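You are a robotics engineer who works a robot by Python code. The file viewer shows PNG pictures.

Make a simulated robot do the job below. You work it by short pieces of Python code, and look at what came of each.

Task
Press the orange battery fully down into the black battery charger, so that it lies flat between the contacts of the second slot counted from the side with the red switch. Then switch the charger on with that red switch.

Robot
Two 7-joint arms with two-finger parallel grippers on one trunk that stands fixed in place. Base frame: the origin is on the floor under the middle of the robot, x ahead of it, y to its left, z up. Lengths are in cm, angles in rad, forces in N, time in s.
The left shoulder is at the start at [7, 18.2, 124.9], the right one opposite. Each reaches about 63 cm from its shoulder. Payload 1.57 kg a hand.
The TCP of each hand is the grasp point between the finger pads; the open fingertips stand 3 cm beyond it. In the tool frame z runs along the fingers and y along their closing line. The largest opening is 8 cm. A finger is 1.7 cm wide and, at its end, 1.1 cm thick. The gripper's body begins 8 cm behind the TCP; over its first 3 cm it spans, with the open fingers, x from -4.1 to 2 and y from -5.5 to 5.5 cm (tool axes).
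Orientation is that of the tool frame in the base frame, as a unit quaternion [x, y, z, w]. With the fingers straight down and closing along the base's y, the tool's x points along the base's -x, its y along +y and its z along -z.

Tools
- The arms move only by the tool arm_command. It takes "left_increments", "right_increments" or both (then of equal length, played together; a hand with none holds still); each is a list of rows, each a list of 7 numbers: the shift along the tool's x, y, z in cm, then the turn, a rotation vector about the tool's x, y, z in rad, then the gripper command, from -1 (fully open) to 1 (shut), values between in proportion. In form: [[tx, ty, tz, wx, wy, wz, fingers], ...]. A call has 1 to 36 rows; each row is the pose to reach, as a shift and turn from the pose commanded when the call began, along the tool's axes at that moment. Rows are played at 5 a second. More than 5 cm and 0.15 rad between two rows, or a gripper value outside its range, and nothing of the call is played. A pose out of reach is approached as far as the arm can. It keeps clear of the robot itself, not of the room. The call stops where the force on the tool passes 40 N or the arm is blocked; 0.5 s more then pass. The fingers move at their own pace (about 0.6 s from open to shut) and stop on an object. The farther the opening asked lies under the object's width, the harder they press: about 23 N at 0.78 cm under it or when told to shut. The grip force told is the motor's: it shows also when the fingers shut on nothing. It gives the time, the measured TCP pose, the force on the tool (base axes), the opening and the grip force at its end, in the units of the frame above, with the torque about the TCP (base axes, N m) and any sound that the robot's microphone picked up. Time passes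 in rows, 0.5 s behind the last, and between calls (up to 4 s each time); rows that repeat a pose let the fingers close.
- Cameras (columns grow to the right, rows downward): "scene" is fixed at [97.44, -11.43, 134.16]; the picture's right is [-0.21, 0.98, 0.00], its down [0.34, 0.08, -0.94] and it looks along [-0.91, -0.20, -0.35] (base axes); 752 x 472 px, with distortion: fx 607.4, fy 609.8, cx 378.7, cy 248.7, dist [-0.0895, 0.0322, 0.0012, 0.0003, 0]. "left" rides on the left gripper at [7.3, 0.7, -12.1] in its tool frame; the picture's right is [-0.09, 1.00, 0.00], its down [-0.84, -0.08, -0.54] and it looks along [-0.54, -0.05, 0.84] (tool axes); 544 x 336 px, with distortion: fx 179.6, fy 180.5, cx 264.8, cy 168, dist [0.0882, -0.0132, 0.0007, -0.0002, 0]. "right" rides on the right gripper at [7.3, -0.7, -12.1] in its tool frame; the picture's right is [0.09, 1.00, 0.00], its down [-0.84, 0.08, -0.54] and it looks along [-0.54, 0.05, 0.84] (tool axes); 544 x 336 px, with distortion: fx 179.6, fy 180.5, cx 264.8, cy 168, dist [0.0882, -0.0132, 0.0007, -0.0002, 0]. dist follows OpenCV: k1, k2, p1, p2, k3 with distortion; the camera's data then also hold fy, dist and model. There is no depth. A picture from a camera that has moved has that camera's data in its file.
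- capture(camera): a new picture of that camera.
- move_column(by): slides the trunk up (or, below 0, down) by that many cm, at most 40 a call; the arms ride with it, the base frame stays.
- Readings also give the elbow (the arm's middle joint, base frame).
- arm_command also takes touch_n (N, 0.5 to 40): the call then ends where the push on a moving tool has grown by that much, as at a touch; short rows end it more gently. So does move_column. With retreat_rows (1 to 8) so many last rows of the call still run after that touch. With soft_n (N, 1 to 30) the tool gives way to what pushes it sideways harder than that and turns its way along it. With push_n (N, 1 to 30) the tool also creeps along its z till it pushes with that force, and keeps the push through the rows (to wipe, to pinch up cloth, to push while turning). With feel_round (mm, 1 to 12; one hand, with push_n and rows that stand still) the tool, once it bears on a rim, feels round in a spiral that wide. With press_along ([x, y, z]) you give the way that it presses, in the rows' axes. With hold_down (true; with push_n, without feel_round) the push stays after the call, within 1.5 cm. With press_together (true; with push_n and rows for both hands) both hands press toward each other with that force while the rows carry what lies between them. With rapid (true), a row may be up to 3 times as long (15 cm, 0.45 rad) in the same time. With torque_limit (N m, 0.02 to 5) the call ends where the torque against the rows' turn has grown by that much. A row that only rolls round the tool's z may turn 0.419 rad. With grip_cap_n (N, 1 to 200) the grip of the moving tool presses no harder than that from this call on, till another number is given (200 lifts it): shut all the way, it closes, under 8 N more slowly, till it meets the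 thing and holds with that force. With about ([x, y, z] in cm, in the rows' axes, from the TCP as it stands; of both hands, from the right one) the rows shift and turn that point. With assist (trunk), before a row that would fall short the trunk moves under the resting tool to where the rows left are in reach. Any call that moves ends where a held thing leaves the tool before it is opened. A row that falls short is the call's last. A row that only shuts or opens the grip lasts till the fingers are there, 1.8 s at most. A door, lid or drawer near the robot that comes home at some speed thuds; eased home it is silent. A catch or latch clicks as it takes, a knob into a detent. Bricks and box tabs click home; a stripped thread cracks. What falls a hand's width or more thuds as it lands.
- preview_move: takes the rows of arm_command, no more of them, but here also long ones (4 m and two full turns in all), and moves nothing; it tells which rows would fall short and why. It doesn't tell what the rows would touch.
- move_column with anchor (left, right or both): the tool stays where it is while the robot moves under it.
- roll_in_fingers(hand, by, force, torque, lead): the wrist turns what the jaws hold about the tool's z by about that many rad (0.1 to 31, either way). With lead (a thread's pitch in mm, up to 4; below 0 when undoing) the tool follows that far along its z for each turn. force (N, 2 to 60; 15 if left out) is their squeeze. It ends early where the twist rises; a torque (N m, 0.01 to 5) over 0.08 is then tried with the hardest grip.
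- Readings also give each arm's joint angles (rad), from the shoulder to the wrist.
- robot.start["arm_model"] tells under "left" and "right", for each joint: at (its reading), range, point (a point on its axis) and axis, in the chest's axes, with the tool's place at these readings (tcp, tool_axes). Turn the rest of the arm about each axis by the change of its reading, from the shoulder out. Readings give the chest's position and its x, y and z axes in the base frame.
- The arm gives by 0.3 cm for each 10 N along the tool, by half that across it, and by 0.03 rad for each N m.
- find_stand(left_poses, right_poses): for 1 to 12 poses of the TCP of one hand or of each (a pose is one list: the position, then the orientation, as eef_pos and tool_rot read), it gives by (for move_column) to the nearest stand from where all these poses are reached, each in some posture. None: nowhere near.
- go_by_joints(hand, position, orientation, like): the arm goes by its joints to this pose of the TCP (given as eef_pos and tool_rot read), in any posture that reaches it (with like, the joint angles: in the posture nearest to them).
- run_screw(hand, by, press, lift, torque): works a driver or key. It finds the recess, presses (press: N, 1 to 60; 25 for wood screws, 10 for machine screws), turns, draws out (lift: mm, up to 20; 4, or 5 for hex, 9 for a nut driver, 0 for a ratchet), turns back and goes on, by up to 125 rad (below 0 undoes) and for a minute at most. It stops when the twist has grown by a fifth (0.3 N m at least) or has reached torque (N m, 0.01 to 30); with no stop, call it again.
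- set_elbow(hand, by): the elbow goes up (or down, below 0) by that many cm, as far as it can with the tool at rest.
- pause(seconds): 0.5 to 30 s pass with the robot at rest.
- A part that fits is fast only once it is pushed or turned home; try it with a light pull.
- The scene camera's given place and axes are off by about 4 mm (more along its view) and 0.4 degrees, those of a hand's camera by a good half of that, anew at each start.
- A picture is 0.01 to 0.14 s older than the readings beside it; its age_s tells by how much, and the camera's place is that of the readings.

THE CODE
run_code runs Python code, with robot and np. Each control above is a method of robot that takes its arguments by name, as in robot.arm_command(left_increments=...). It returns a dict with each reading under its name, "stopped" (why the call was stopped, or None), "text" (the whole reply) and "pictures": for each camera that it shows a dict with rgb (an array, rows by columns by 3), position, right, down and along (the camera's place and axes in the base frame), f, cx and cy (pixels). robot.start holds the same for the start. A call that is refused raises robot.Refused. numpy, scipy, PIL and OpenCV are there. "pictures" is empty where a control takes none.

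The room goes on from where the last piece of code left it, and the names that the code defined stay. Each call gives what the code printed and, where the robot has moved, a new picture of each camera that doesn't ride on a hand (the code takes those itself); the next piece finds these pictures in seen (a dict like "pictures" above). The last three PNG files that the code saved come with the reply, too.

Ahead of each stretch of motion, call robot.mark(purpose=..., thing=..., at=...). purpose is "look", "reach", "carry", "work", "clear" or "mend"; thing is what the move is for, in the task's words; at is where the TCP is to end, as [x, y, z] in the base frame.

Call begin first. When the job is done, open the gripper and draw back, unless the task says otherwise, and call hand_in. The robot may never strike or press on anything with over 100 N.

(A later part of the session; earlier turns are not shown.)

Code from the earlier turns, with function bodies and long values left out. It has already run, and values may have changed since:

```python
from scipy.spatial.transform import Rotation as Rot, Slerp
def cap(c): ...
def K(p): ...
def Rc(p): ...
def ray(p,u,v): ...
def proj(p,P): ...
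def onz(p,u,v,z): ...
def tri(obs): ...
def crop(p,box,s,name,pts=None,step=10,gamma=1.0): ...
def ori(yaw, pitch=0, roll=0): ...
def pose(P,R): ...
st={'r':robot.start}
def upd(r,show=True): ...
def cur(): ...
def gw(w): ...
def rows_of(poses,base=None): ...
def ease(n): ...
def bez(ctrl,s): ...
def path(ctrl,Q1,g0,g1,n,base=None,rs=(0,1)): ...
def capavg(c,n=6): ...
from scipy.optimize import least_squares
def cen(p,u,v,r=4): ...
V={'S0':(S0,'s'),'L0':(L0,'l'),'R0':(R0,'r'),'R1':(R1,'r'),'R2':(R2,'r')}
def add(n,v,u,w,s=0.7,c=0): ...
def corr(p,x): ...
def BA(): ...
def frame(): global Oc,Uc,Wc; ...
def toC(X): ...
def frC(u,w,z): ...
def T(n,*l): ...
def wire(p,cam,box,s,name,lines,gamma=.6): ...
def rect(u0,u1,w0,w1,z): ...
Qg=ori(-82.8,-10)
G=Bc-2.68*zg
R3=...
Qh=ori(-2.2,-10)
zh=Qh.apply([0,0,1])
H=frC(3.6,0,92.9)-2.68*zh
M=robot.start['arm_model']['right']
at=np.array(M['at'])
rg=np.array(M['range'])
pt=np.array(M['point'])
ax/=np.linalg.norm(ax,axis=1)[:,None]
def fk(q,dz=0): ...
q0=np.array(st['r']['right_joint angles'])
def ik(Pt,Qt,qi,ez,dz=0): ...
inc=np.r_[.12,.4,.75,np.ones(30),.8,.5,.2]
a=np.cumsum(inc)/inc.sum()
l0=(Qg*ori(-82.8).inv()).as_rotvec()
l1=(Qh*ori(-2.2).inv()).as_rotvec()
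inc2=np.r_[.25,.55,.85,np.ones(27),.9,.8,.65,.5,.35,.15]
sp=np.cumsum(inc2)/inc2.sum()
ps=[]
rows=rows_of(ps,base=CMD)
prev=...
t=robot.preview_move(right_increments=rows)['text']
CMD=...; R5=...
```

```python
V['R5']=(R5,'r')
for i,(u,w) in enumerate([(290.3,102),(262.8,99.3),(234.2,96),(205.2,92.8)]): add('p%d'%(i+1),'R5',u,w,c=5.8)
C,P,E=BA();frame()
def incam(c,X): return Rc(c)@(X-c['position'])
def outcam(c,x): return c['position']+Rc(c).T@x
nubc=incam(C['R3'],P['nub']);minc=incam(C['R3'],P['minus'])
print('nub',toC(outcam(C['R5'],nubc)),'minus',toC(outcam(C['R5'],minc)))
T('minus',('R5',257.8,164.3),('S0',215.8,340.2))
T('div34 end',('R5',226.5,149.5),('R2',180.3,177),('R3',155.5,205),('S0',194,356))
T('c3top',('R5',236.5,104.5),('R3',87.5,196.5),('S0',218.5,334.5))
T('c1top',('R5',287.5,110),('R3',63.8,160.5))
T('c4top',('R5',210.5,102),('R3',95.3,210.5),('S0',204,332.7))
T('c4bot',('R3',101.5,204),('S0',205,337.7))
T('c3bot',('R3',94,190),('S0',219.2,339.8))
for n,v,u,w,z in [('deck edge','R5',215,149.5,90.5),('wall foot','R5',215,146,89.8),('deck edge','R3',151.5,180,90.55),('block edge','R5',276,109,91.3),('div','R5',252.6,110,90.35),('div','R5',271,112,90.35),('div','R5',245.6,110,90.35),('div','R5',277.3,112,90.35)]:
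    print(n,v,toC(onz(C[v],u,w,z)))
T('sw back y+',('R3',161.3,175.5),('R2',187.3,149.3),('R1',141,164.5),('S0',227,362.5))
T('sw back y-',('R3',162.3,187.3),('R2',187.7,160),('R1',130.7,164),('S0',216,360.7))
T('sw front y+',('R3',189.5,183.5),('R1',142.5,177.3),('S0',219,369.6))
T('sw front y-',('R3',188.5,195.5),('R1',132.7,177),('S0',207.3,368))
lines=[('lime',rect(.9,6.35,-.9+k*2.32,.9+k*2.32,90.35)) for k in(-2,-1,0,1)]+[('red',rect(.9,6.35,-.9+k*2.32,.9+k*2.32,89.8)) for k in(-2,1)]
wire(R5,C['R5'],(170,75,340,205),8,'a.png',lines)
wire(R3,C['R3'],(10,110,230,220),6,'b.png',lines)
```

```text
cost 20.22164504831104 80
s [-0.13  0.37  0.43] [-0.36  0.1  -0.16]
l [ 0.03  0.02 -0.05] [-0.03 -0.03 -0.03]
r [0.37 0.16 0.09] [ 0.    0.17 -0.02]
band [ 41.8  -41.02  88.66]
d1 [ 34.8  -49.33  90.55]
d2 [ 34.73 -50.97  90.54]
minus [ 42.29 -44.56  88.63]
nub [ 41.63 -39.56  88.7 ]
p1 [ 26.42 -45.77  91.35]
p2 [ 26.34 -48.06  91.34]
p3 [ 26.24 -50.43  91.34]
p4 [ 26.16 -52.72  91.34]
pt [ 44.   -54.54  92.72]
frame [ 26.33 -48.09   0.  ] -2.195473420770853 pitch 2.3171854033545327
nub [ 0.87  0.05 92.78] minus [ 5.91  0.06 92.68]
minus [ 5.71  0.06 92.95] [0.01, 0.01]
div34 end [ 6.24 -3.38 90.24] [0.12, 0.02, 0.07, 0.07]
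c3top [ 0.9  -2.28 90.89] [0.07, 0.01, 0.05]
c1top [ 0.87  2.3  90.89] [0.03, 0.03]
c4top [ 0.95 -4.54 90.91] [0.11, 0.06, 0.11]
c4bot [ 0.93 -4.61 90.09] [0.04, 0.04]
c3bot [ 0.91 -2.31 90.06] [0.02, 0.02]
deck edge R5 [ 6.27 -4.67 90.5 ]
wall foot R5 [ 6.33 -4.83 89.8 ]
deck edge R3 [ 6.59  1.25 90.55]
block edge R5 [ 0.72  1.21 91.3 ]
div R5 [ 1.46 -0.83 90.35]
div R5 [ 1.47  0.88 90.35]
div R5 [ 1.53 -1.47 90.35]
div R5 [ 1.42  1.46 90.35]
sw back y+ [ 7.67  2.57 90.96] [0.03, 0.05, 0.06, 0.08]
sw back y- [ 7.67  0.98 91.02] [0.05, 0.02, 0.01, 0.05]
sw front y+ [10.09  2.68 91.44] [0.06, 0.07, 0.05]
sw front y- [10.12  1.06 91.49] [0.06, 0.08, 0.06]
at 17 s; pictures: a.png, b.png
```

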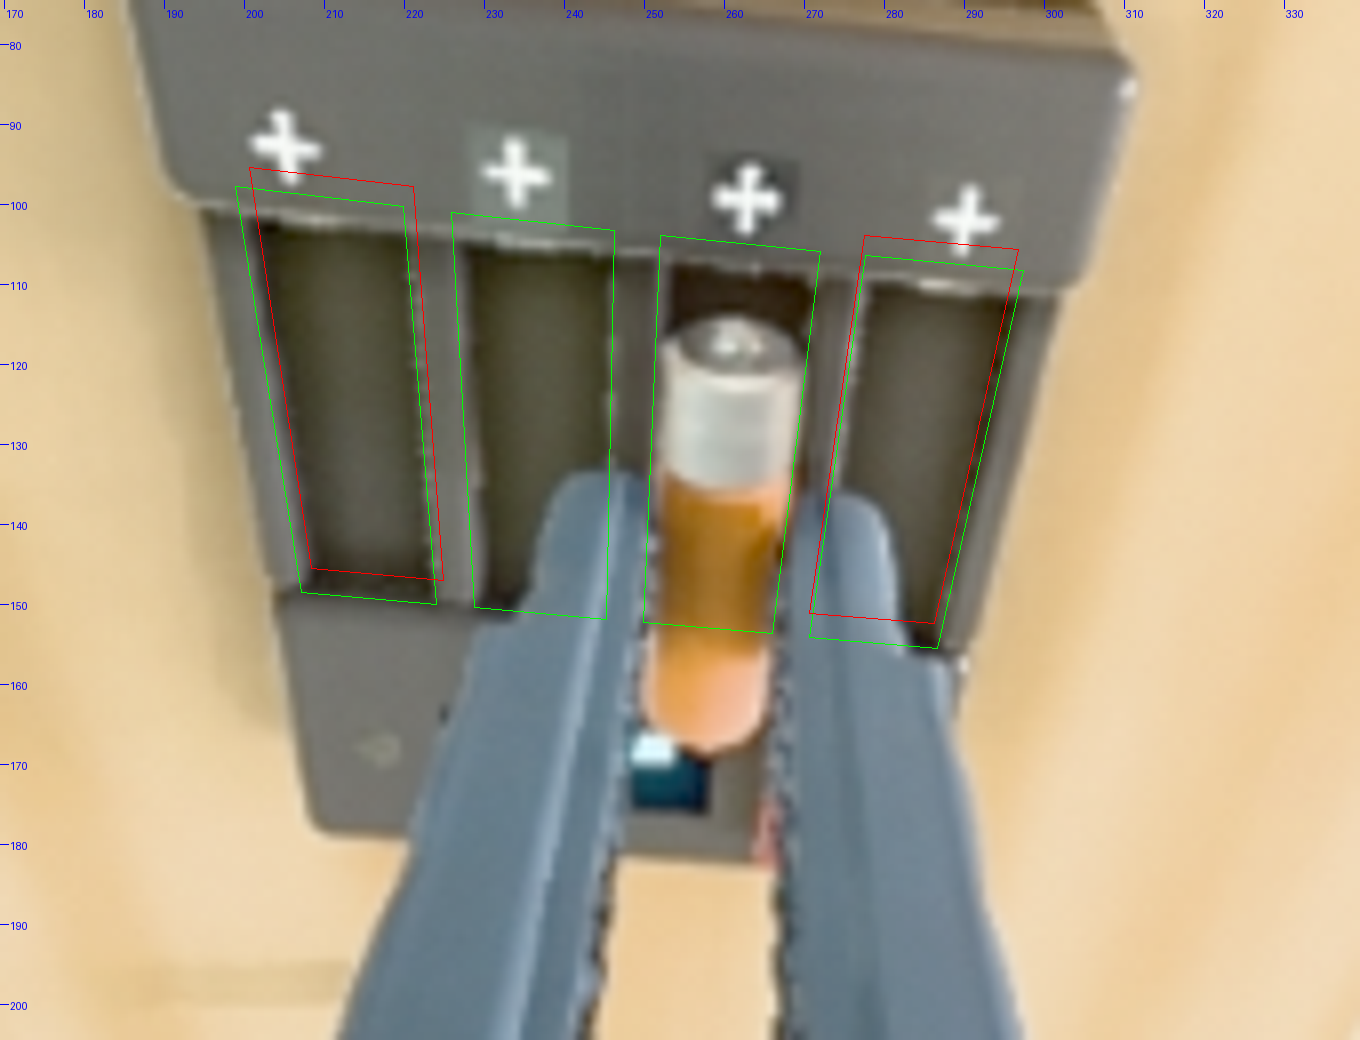

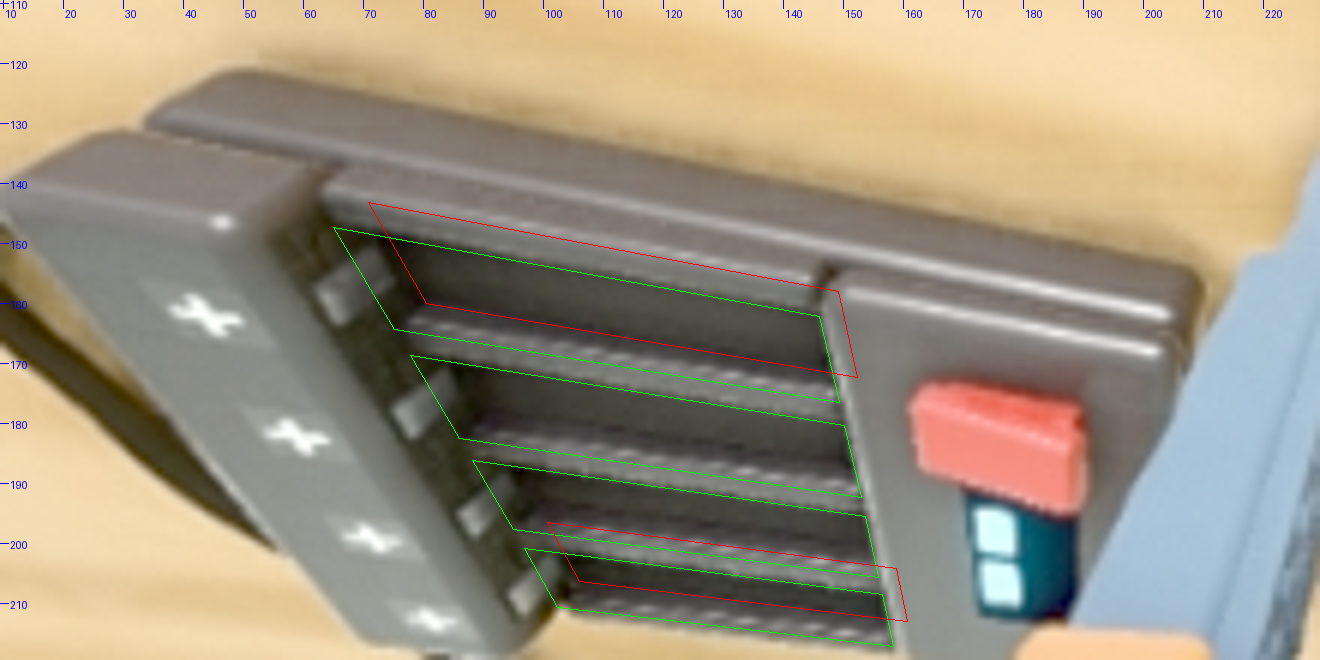

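```python
sh=0.3*Uc-0.05*Wc
D=H+sh+[0,0,-2.45]
ps=[(H+sh*k+[0,0,-d],Qh,1) for k,d in [(.4,.15),(.85,.4),(1,.7),(1,1.0),(1,1.3),(1,1.55),(1,1.75),(1,1.9),(1,2.03),(1,2.15),(1,2.25),(1,2.35),(1,2.45)]]
robot.mark(purpose='carry',thing='orange battery',at=list(map(float,D)))
r=upd(robot.arm_command(right_increments=rows_of(ps,base=CMD),touch_n=4)); r6=r
print(r['text'])
R6=cap('right');S6=cap('scene')
crop(R6,(170,75,340,205),8,'a.png',gamma=.6)
crop(S6,(150,290,280,410),8,'b.png',gamma=.6)
def locate(p):
    c0=corr(p,E['r']); X=np.array([P['p%d'%i] for i in (1,2,3,4)]); uv=proj(c0,X)
    ob=np.array([cen(p,u,v,7) for u,v in uv]); print('plus residual',(ob-uv).ravel())
    s=least_squares(lambda x:np.r_[((proj(corr(c0,x),X)-ob)/.25).ravel(),x/np.array([.06]*3+[.001]*3)],np.zeros(6))
    return corr(c0,s.x)
c6=locate(R6); print('nub',toC(outcam(c6,nubc)),'minus',toC(outcam(c6,minc)))
```

```text
t 20.1 stop stopped in row 12 (right hand): the force on the tool changed by as much as was asked; the commanded pose now lies on the row's line, as far along as the tool got pos [29.63, -48.34, 93.43] rot [0.017, 0.996, -0.003, 0.088] F [0.3, 0.3, 1.8] T [-0.01, 0.02, -0.03] w 1.3 22.5
t: 20.1
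left_eef_pos: [27.59, -4.04, 108.13]
left_tool_rot: [0.0, 1.0, 0.001, -0.001]
left_force: [-0.1, -0.1, 0.2]
left_ft_torque: [0.0, 0.01, -0.01]
left_grip_width: 7.99
left_grip_force: 0.0
left_joint angles: [1.943, -0.024, -1.302, 1.538, -1.194, 1.824, -1.478]
left_elbow: [26.85, 15.22, 123.07]
right_eef_pos: [29.63, -48.34, 93.43]
right_tool_rot: [0.017, 0.996, -0.003, 0.088]
right_force: [0.3, 0.3, 1.8]
right_ft_torque: [-0.01, 0.02, -0.03]
right_grip_width: 1.3
right_grip_force: 22.5
right_joint angles: [-0.565, 2.363, -0.731, 1.388, 0.094, 0.73, 2.094]
right_elbow: [16.4, -34.46, 126.06]
right joints allow a turn about the tool's z of: [1.222, -5.76]
trunk travel left (down, up): [-78.6, 15.4]
chest position: [0.32, -0.26, 114.97]
chest axes: [[1.0, 0.0, -0.0019], [0.0, 1.0, 0.0019], [0.0019, -0.0019, 1.0]]
stopped in row 12 (right hand): the force on the tool changed by as much as was asked; the commanded pose now lies on the row's line, as far along as the tool got
plus residual [-1.19 -0.66 -1.26 -0.69 -1.41 -0.58 -1.26 -0.57]
nub [ 1.2  -0.15 90.78] minus [ 6.24 -0.12 90.72]
at 20 s; pictures: scene, a.png, b.png
```

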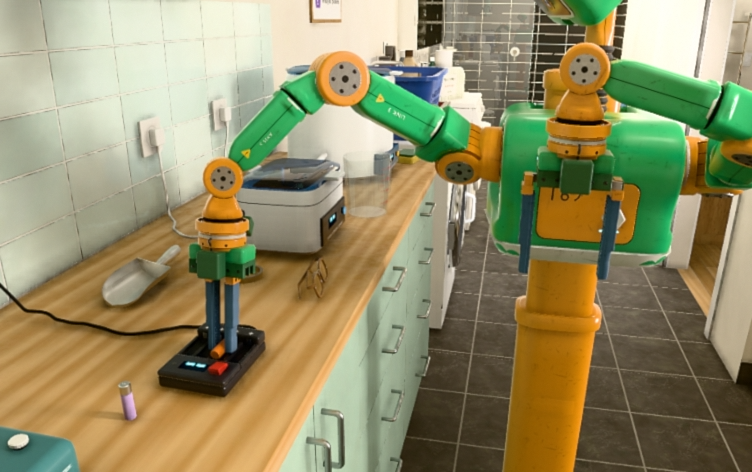

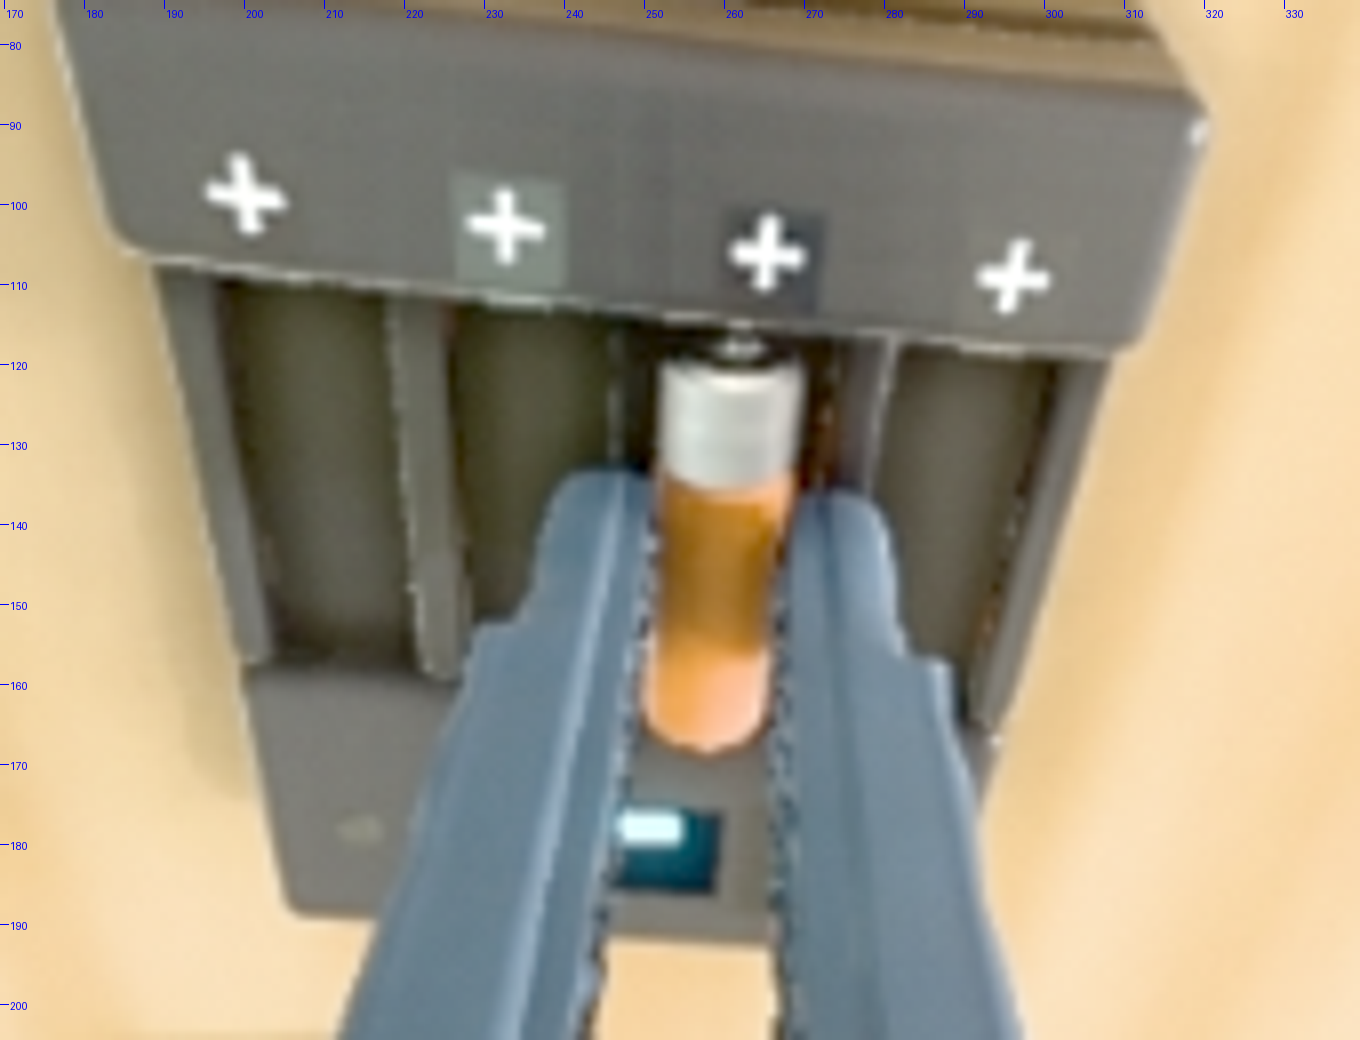

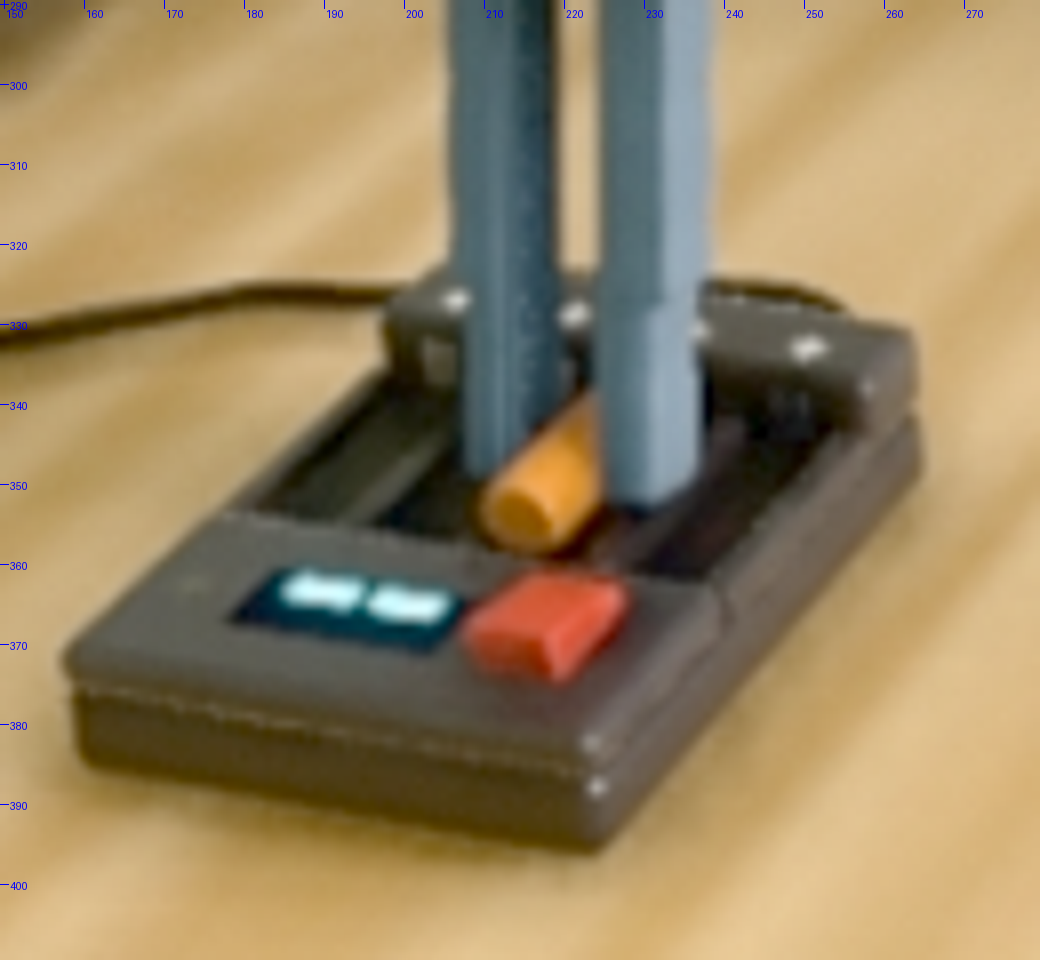

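```python
X,e=tri([(c6,257.8,164.3),(C['S0'],214.8,353.7)]);print('minus',toC(X),e)
CMD=(H+sh+[0,0,-2.13],Qh)
U=CMD[0]+[0,0,1.7]+0.12*Wc+0.2*Uc
Qv=ori(-2.2,-4)
ps=[(CMD[0]+[0,0,.03],Qh,gw(2.1)),(CMD[0]+[0,0,.05],Qh,gw(2.1))]+path([U],Qv,gw(2.1),gw(2.1),5,base=(CMD[0]+[0,0,.05],Qh))
robot.mark(purpose='clear',thing='orange battery',at=list(map(float,U)))
r=upd(robot.arm_command(right_increments=rows_of(ps,base=CMD))); CMD=(U,Qv)
print([l for l in r['text'].split('\n') if not l.startswith(('left','right','chest','trunk'))])
R7=cap('right');S7=cap('scene')
crop(R7,(170,75,340,205),8,'a.png',gamma=.6)
crop(S7,(150,290,280,410),8,'b.png',gamma=.6)
c7=locate(R7)
```

```text
minus [ 6.02 -0.13 91.01] [0.0, 0.0]
t 22.0 stop None pos [29.98, -48.18, 95.02] rot [0.018, 0.999, -0.002, 0.034] F [0.0, -1.0, 0.5] T [0.0, 0.02, -0.02] w 2.11 0.0
['t: 22.0']
plus residual [ 3.72 -0.53  3.79 -0.38  3.47 -0.18  3.95  0.03]
at 22 s; pictures: scene, a.png, b.png
```

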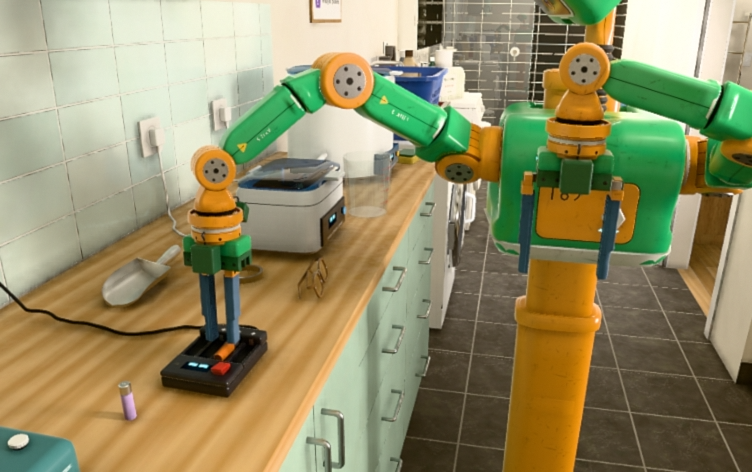

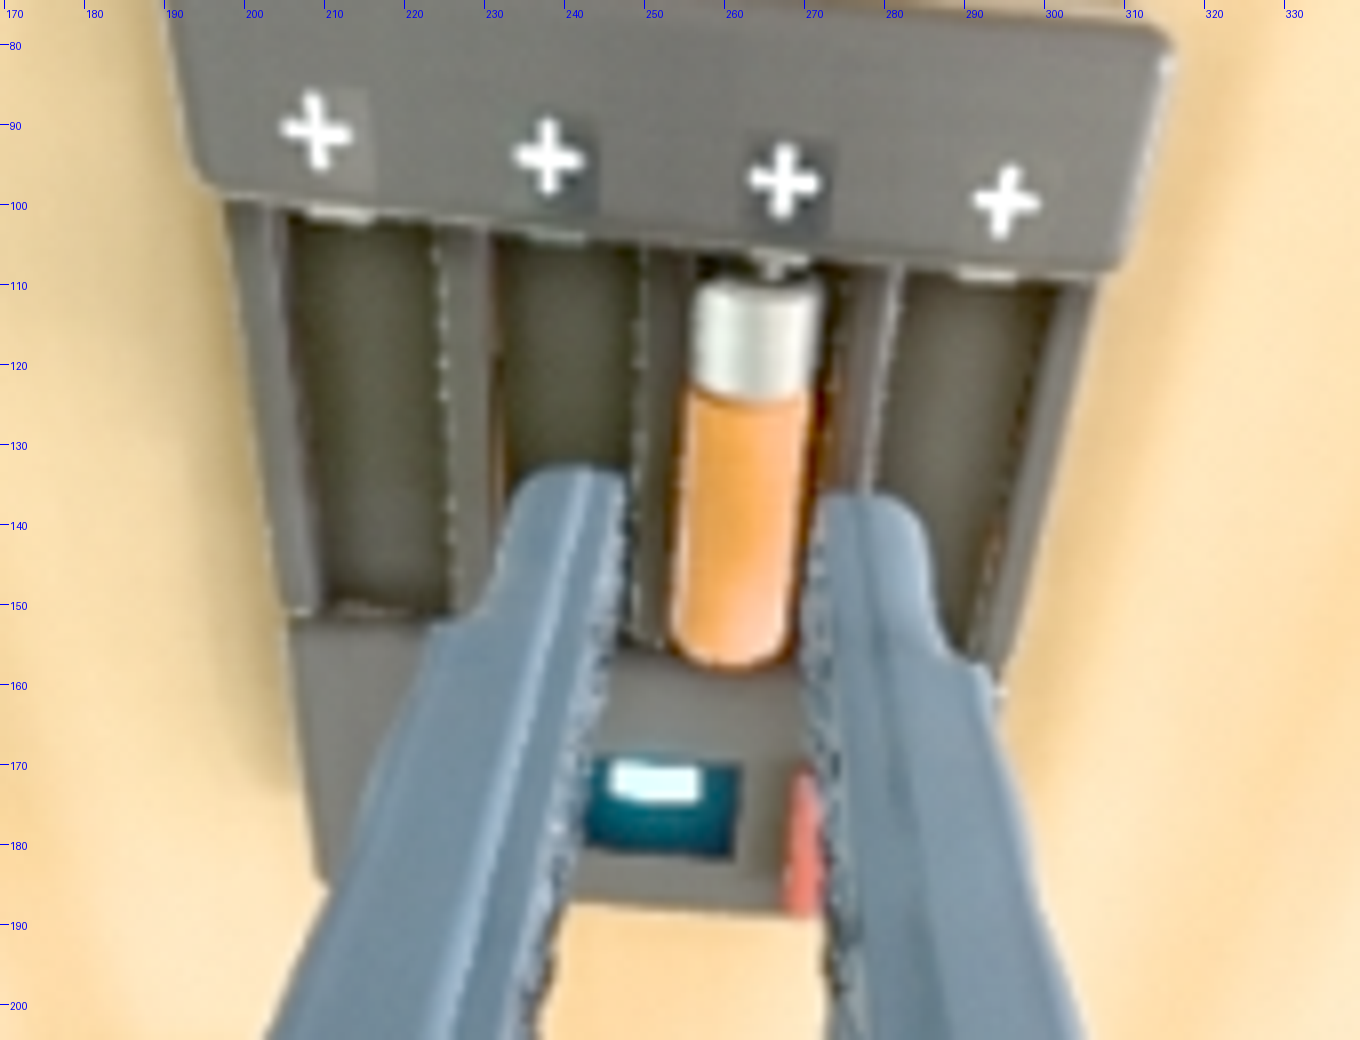

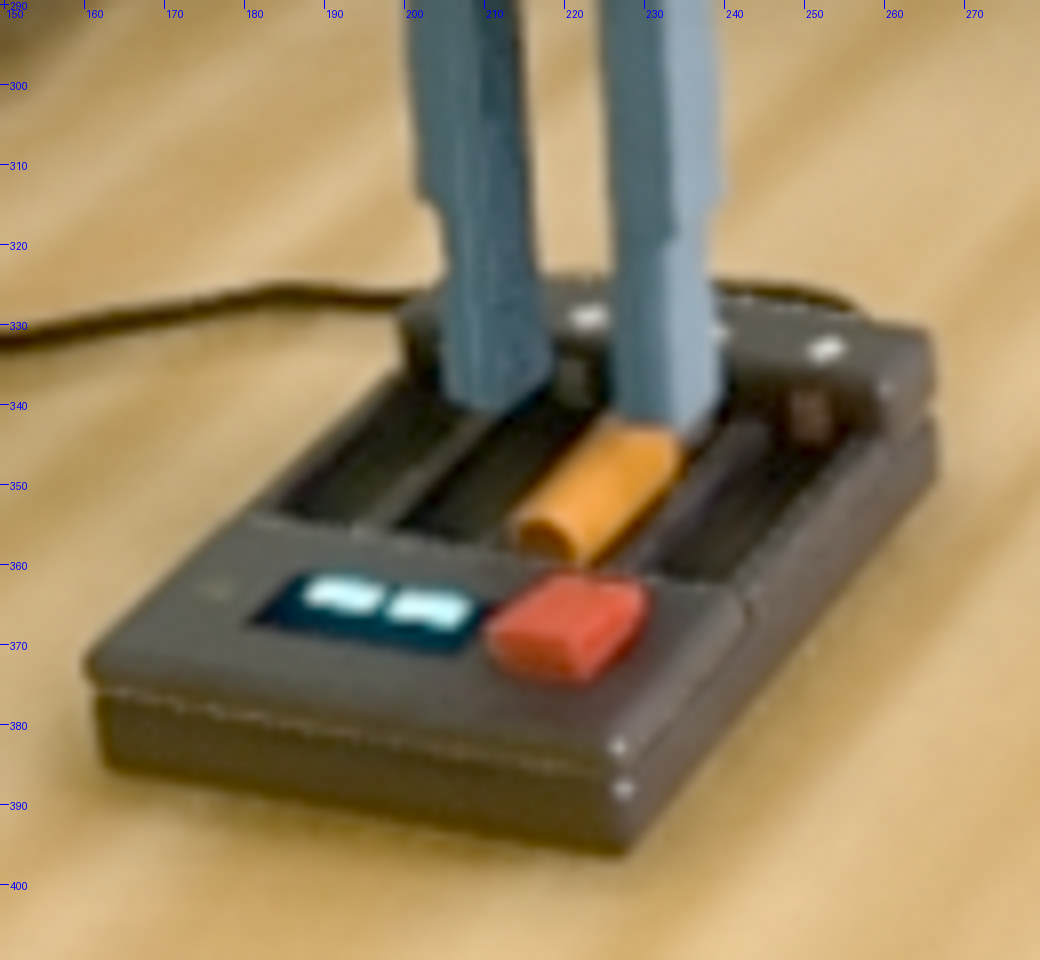

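```python
c7=corr(R7,E['r']);C['R7']=c7
P_old=dict(P)
obs=[('p1',c7,cen(R7,295.2,99.6,6)),('p2',c7,cen(R7,267.5,97,6)),('p3',c7,cen(R7,238,94,6)),('p4',c7,cen(R7,209,90.8,6)),('d1',c7,(251.4,172.2)),
     ('p1',C['S0'],cen(S7,252.8,333,3)),('d1',C['S0'],(203.2,365.4)),('d2',C['S0'],(192.5,363.7))]
def mv(X,x): return Rot.from_euler('z',x[2]).apply(X-Oc)+Oc+[x[0],x[1],0]
s=least_squares(lambda x:np.concatenate([proj(c,mv(P_old[n],x))[0]-uv for n,c,uv in obs]),np.zeros(3))
print(s.x[:2],np.degrees(s.x[2]),s.fun)
for n in ['p1','p2','p3','p4','d1','d2']: P[n]=mv(P_old[n],s.x)
frame()
T('minus top',('R7',260.6,157.7),('S0',217.7,353))
for z in (91.2,91.4,91.6):
    print(z,toC(onz(c7,263.4,124.5,z)),toC(onz(c7,264.6,110.5,z)),toC(onz(c7,260.6,157.7,z)))
def circ(u,w,z,r=.71): return [frC(u,w+r*np.cos(a),z+r*np.sin(a)) for a in np.linspace(0,2*np.pi,25)]
lines=[('lime',circ(u,0,90.48)) for u in (1.15,2.45,6.05)]
wire(R7,c7,(220,85,310,175),11,'a.png',lines)
wire(S7,C['S0'],(190,320,260,380),14,'b.png',lines)
print(toC(cur()[0]+cur()[1].apply([0,0,3])),toC(U+Qv.apply([0,0,3])))
```

```text
[-0.05  0.3 ] 0.20080417282064617 [ 0.05  0.01 -0.07 -0.    0.27 -0.06 -0.14 -0.18  0.38  0.26 -0.39 -0.05
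 -0.05 -0.04 -0.22 -0.07]
frame [ 26.29 -47.79   0.  ] -1.9946692479501924 pitch 2.3171854033545314
minus top [ 6.02 -0.06 91.15] [0.03, 0.03]
91.2 [ 2.41 -0.1  91.2 ] [ 1.14 -0.11 91.2 ] [ 6.   -0.08 91.2 ]
91.4 [ 2.32 -0.11 91.4 ] [ 1.08 -0.11 91.4 ] [ 5.86 -0.09 91.4 ]
91.6 [ 2.24 -0.11 91.6 ] [ 1.01 -0.12 91.6 ] [ 5.73 -0.09 91.6 ]
[ 3.91 -0.27 92.03] [ 3.91 -0.22 92.12]
at 22 s; pictures: a.png, b.png
```

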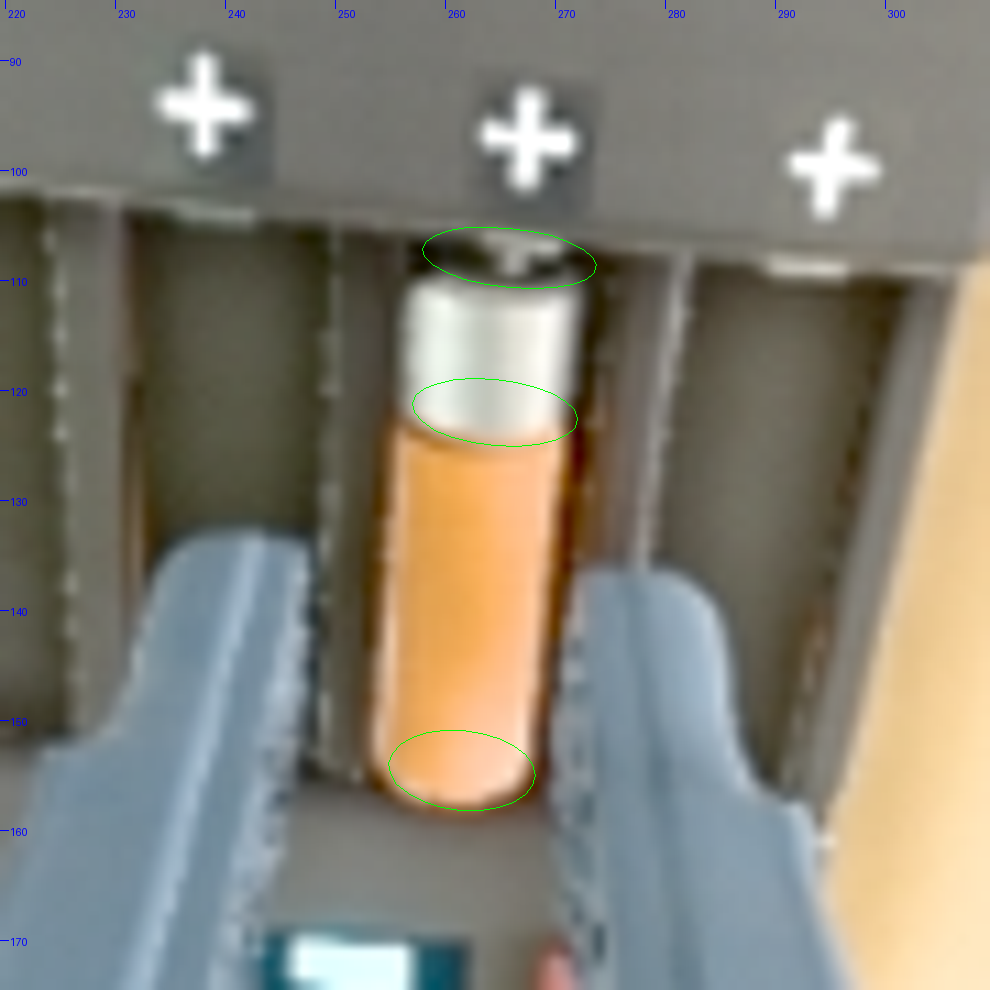

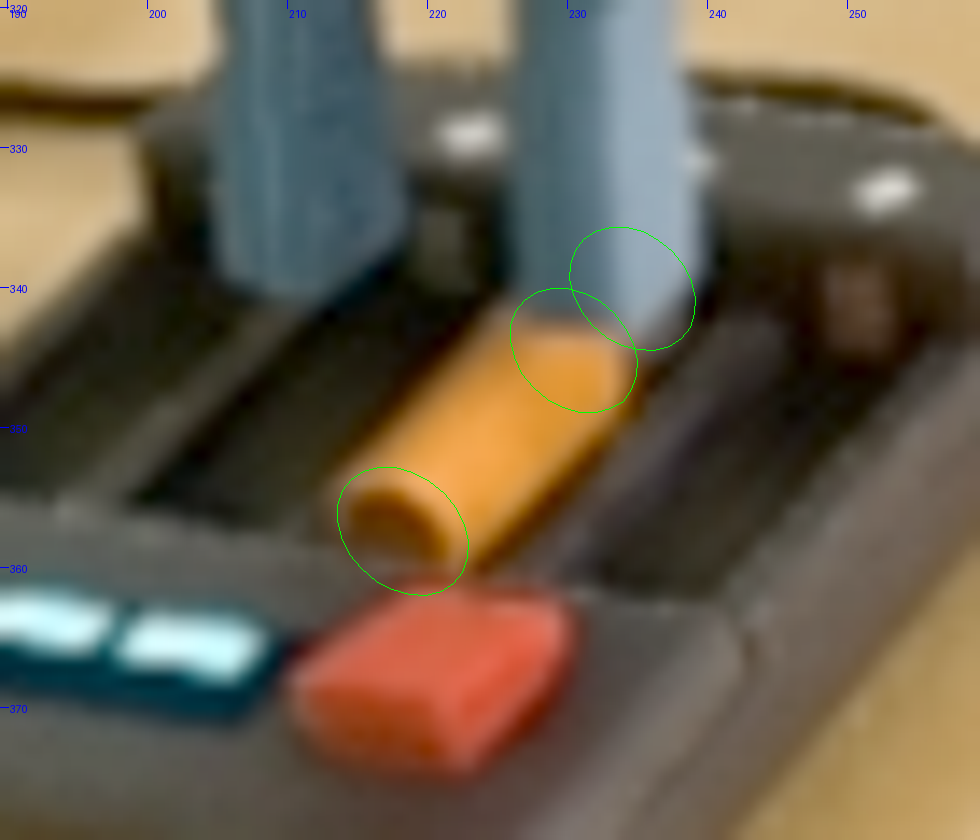

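```python
Qp=ori(-2.0,0)
def tipP(u,w,z,Q): return frC(u,w,z)-Q.apply([0,0,3])
ps=[]
for u,w,z,pt_ in [(3.85,-.18,92.05,-3),(3.72,-.12,91.95,-1.8),(3.62,-.07,91.85,-.6),(3.6,-.06,91.7,0)]+[(3.6,-.06,z,0) for z in (91.5,91.3,91.15,91.02,90.9,90.8,90.7,90.6,90.5,90.4)]:
    Q=ori(-2,pt_);ps.append((tipP(u,w,z,Q),Q,1))
rows=rows_of(ps,base=CMD)
t=robot.preview_move(right_increments=rows)['text'];print(t)
if 'every row' in t:
    robot.mark(purpose='work',thing='orange battery',at=list(map(float,tipP(3.6,-.06,91.15,Qp))))
    r=upd(robot.arm_command(right_increments=rows,touch_n=14))
    print([l for l in r['text'].split('\n') if not l.startswith(('left','right','chest','trunk'))])
    print(toC(cur()[0]+cur()[1].apply([0,0,3])))
    R8=cap('right');S8=cap('scene');c8=locate(R8)
    lines=[('lime',circ(u,-.08,90.48)) for u in (1.15,2.45,6.05)]
    wire(R8,c8,(170,75,340,205),8,'a.png',lines)
    wire(S8,C['S0'],(190,320,260,380),14,'b.png',lines)
```

```text
every row is in reach
t 25.4 stop stopped in row 14 (right hand): the force on the tool changed by as much as was asked; the commanded pose now lies on the row's line, as far along as the tool got pos [29.87, -48.07, 94.28] rot [0.02, 1.0, -0.001, 0.001] F [1.5, -0.3, 2.3] T [-0.05, -0.04, 0.03] w 0.0 17.8
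['t: 25.4', "stopped in row 14 (right hand): the force on the tool changed by as much as was asked; the commanded pose now lies on the row's line, as far along as the tool got"]
[ 3.6  -0.16 91.28]
plus residual [ 2.12 -0.95  1.97 -1.07  1.82 -0.79  1.98 -0.74]
at 25 s; pictures: scene, a.png, b.png
```

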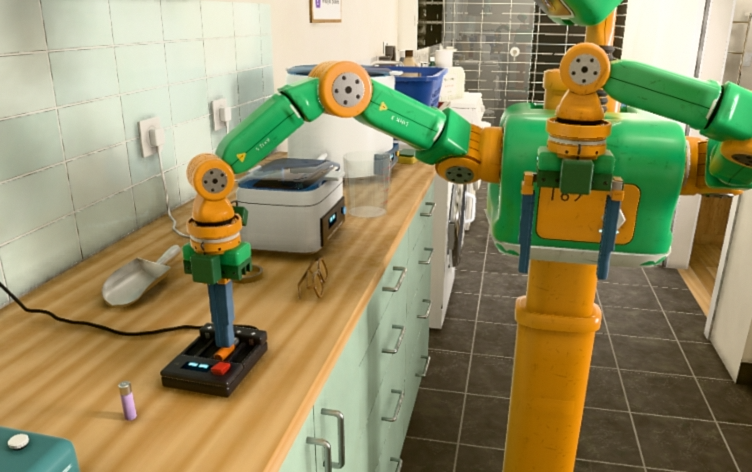

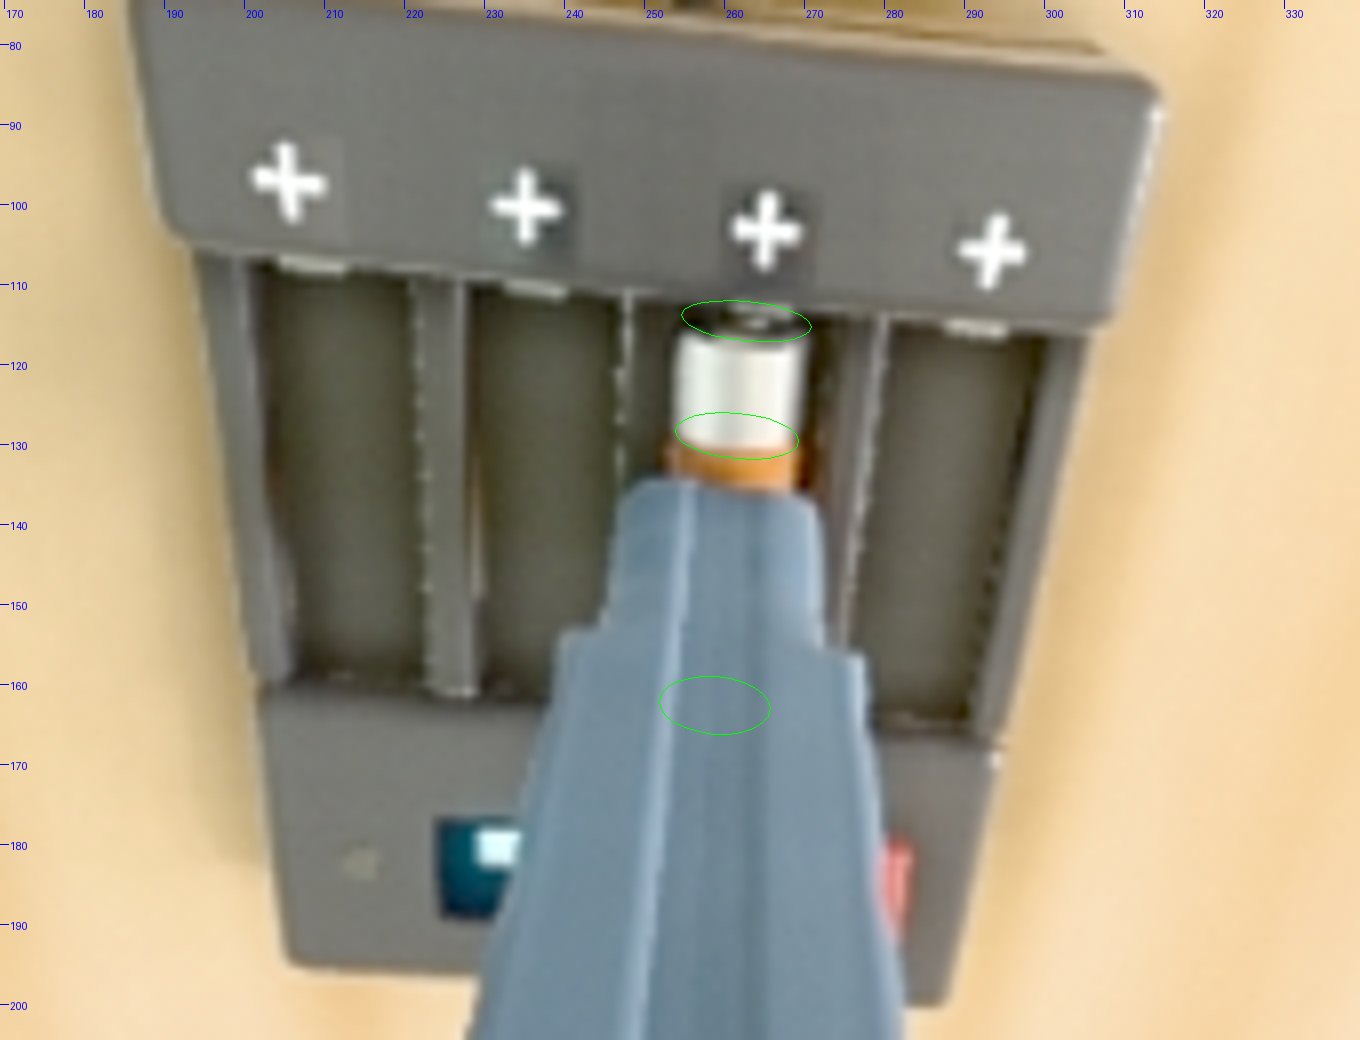

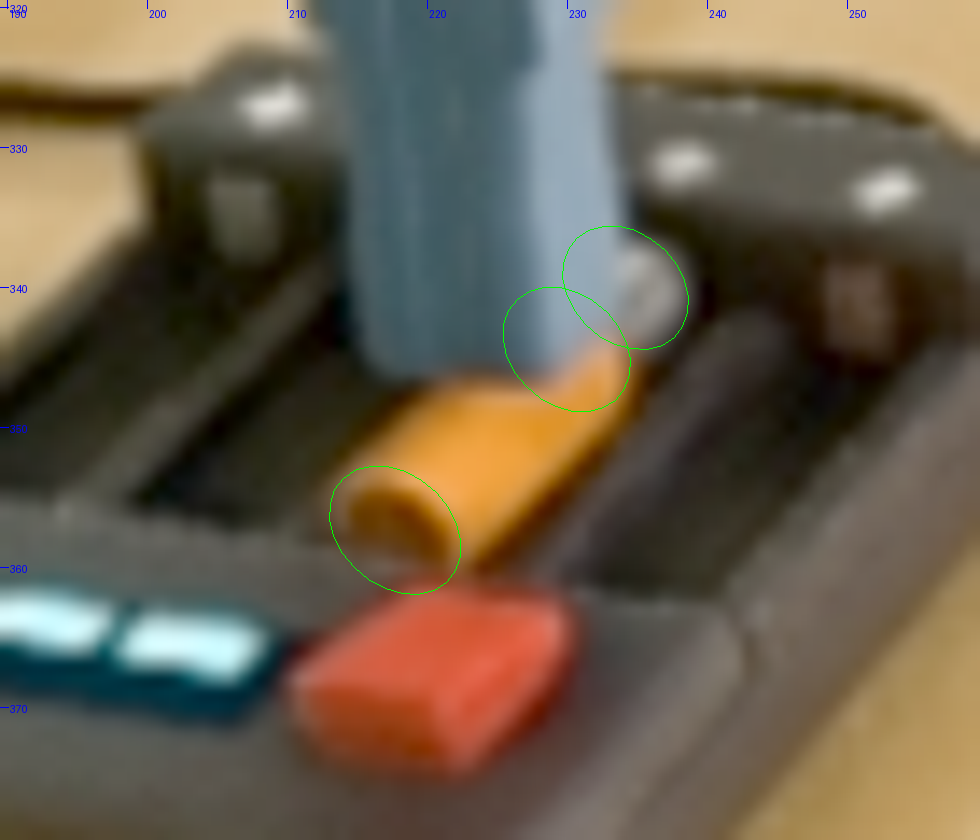

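```python
CMD=(tipP(3.6,-.06,91.25,Qp),Qp)
Qs=ori(-2,-2)
A=tipP(10.3,1.85,92.1,Qs)
ps=path([CMD[0]+[0,0,2.6],A+[0,0,1.6],A],Qs,1,1,10,base=CMD)
pr=[(tipP(10.3,1.85,90.6,Qs),Qs,1)]
t=robot.preview_move(right_increments=rows_of(ps+pr,base=CMD))['text'];print(t)
if 'every row' in t:
    robot.mark(purpose='reach',thing='red switch',at=list(map(float,A)))
    r=upd(robot.arm_command(right_increments=rows_of(ps,base=CMD)));CMD=(A,Qs)
    print(toC(cur()[0]+cur()[1].apply([0,0,3])),r['right_joint angles'])
    R9=cap('right');S9=cap('scene');c9=locate(R9)
    lines=[('lime',circ(u,-.05,90.48)) for u in (1.15,6.05)]+[('blue',rect(9.45,11.15,.75,2.95,92.1))]
    wire(R9,c9,(140,10,330,170),7,'a.png',lines)
    wire(S9,C['S0'],(150,310,280,410),9,'b.png',lines)
```

```text
every row is in reach
t 27.9 stop None pos [36.43, -46.47, 94.86] rot [0.019, 1.0, 0.0, 0.015] F [0.2, 0.1, -0.5] T [-0.06, 0.04, 0.0] w 0.0 17.9
[10.18  1.67 91.86] [-0.941, 2.386, -0.246, 0.874, -0.195, 1.129, 2.492]
plus residual [ 1.97 -8.34 -0.72  2.16  0.72  8.31 -2.98 -7.33]
at 28 s; pictures: scene, a.png, b.png
```

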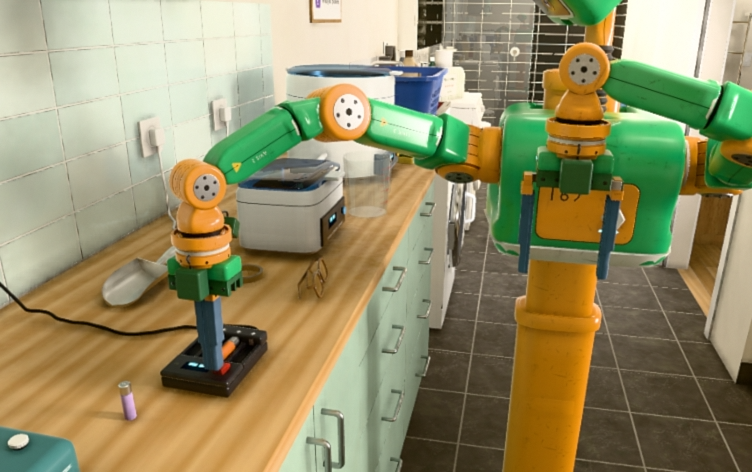

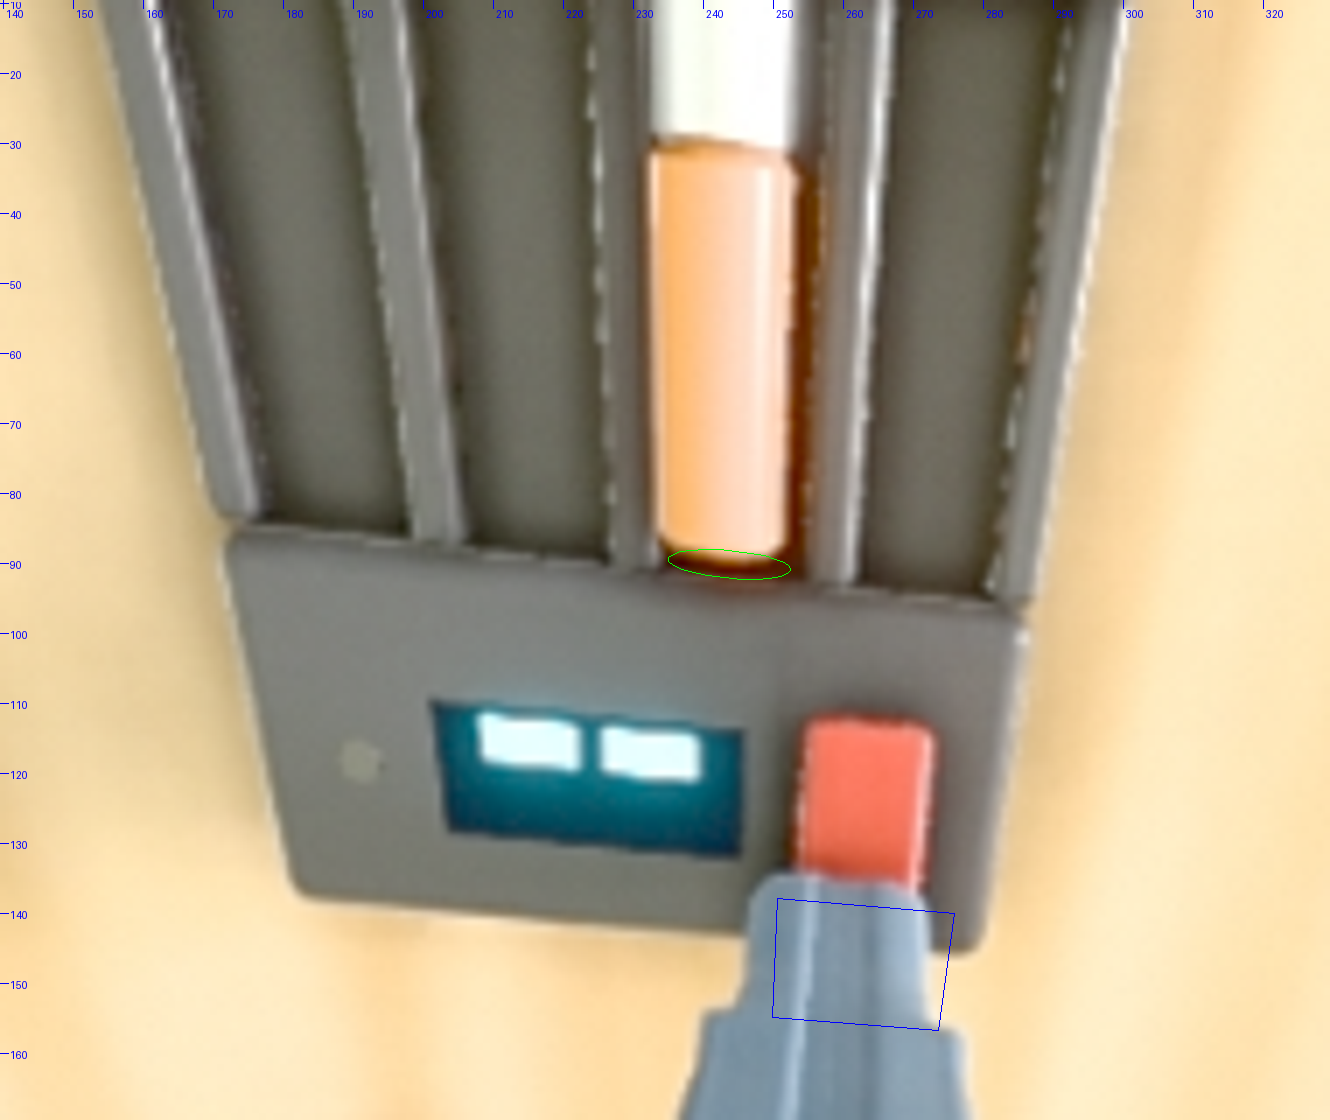

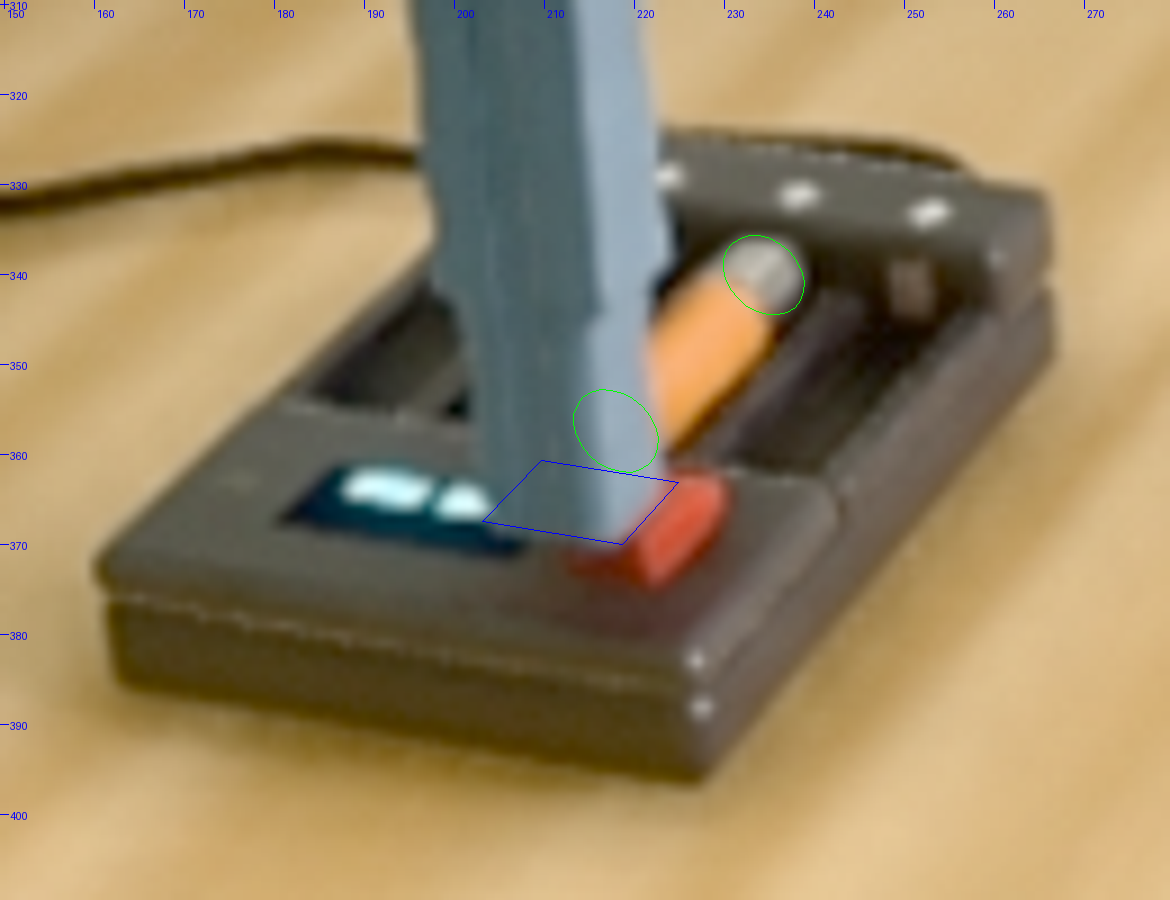

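```python
sh=.1*Uc+.17*Wc
ps=[(A+sh*k+[0,0,-d],Qs,1) for k,d in [(.5,.12),(1,.3),(1,.48),(1,.64),(1,.8),(1,.94),(1,1.08),(1,1.2),(1,1.32),(1,1.44)]]
robot.mark(purpose='work',thing='red switch',at=list(map(float,A+sh+[0,0,-1.0])))
r=upd(robot.arm_command(right_increments=rows_of(ps,base=CMD),touch_n=9))
print([l for l in r['text'].split('\n') if not l.startswith(('left','right','chest','trunk'))])
print(toC(cur()[0]+cur()[1].apply([0,0,3])))
R10=cap('right');S10=cap('scene')
crop(R10,(140,10,330,170),6,'a.png',gamma=.6)
crop(S10,(150,310,280,410),9,'b.png',gamma=.6)
```

```text
t 30.0 stop stopped in row 8 (right hand): the force on the tool changed by as much as was asked; the commanded pose now lies on the row's line, as far along as the tool got pos [36.71, -46.12, 94.28] rot [0.019, 1.0, -0.001, 0.016] F [1.2, -0.5, 3.4] T [0.02, -0.02, -0.04] w 0.0 18.2
['t: 30.0', 'heard: click', "stopped in row 8 (right hand): the force on the tool changed by as much as was asked; the commanded pose now lies on the row's line, as far along as the tool got"]
[10.46  2.02 91.28]
at 30 s; pictures: scene, a.png, b.png
```

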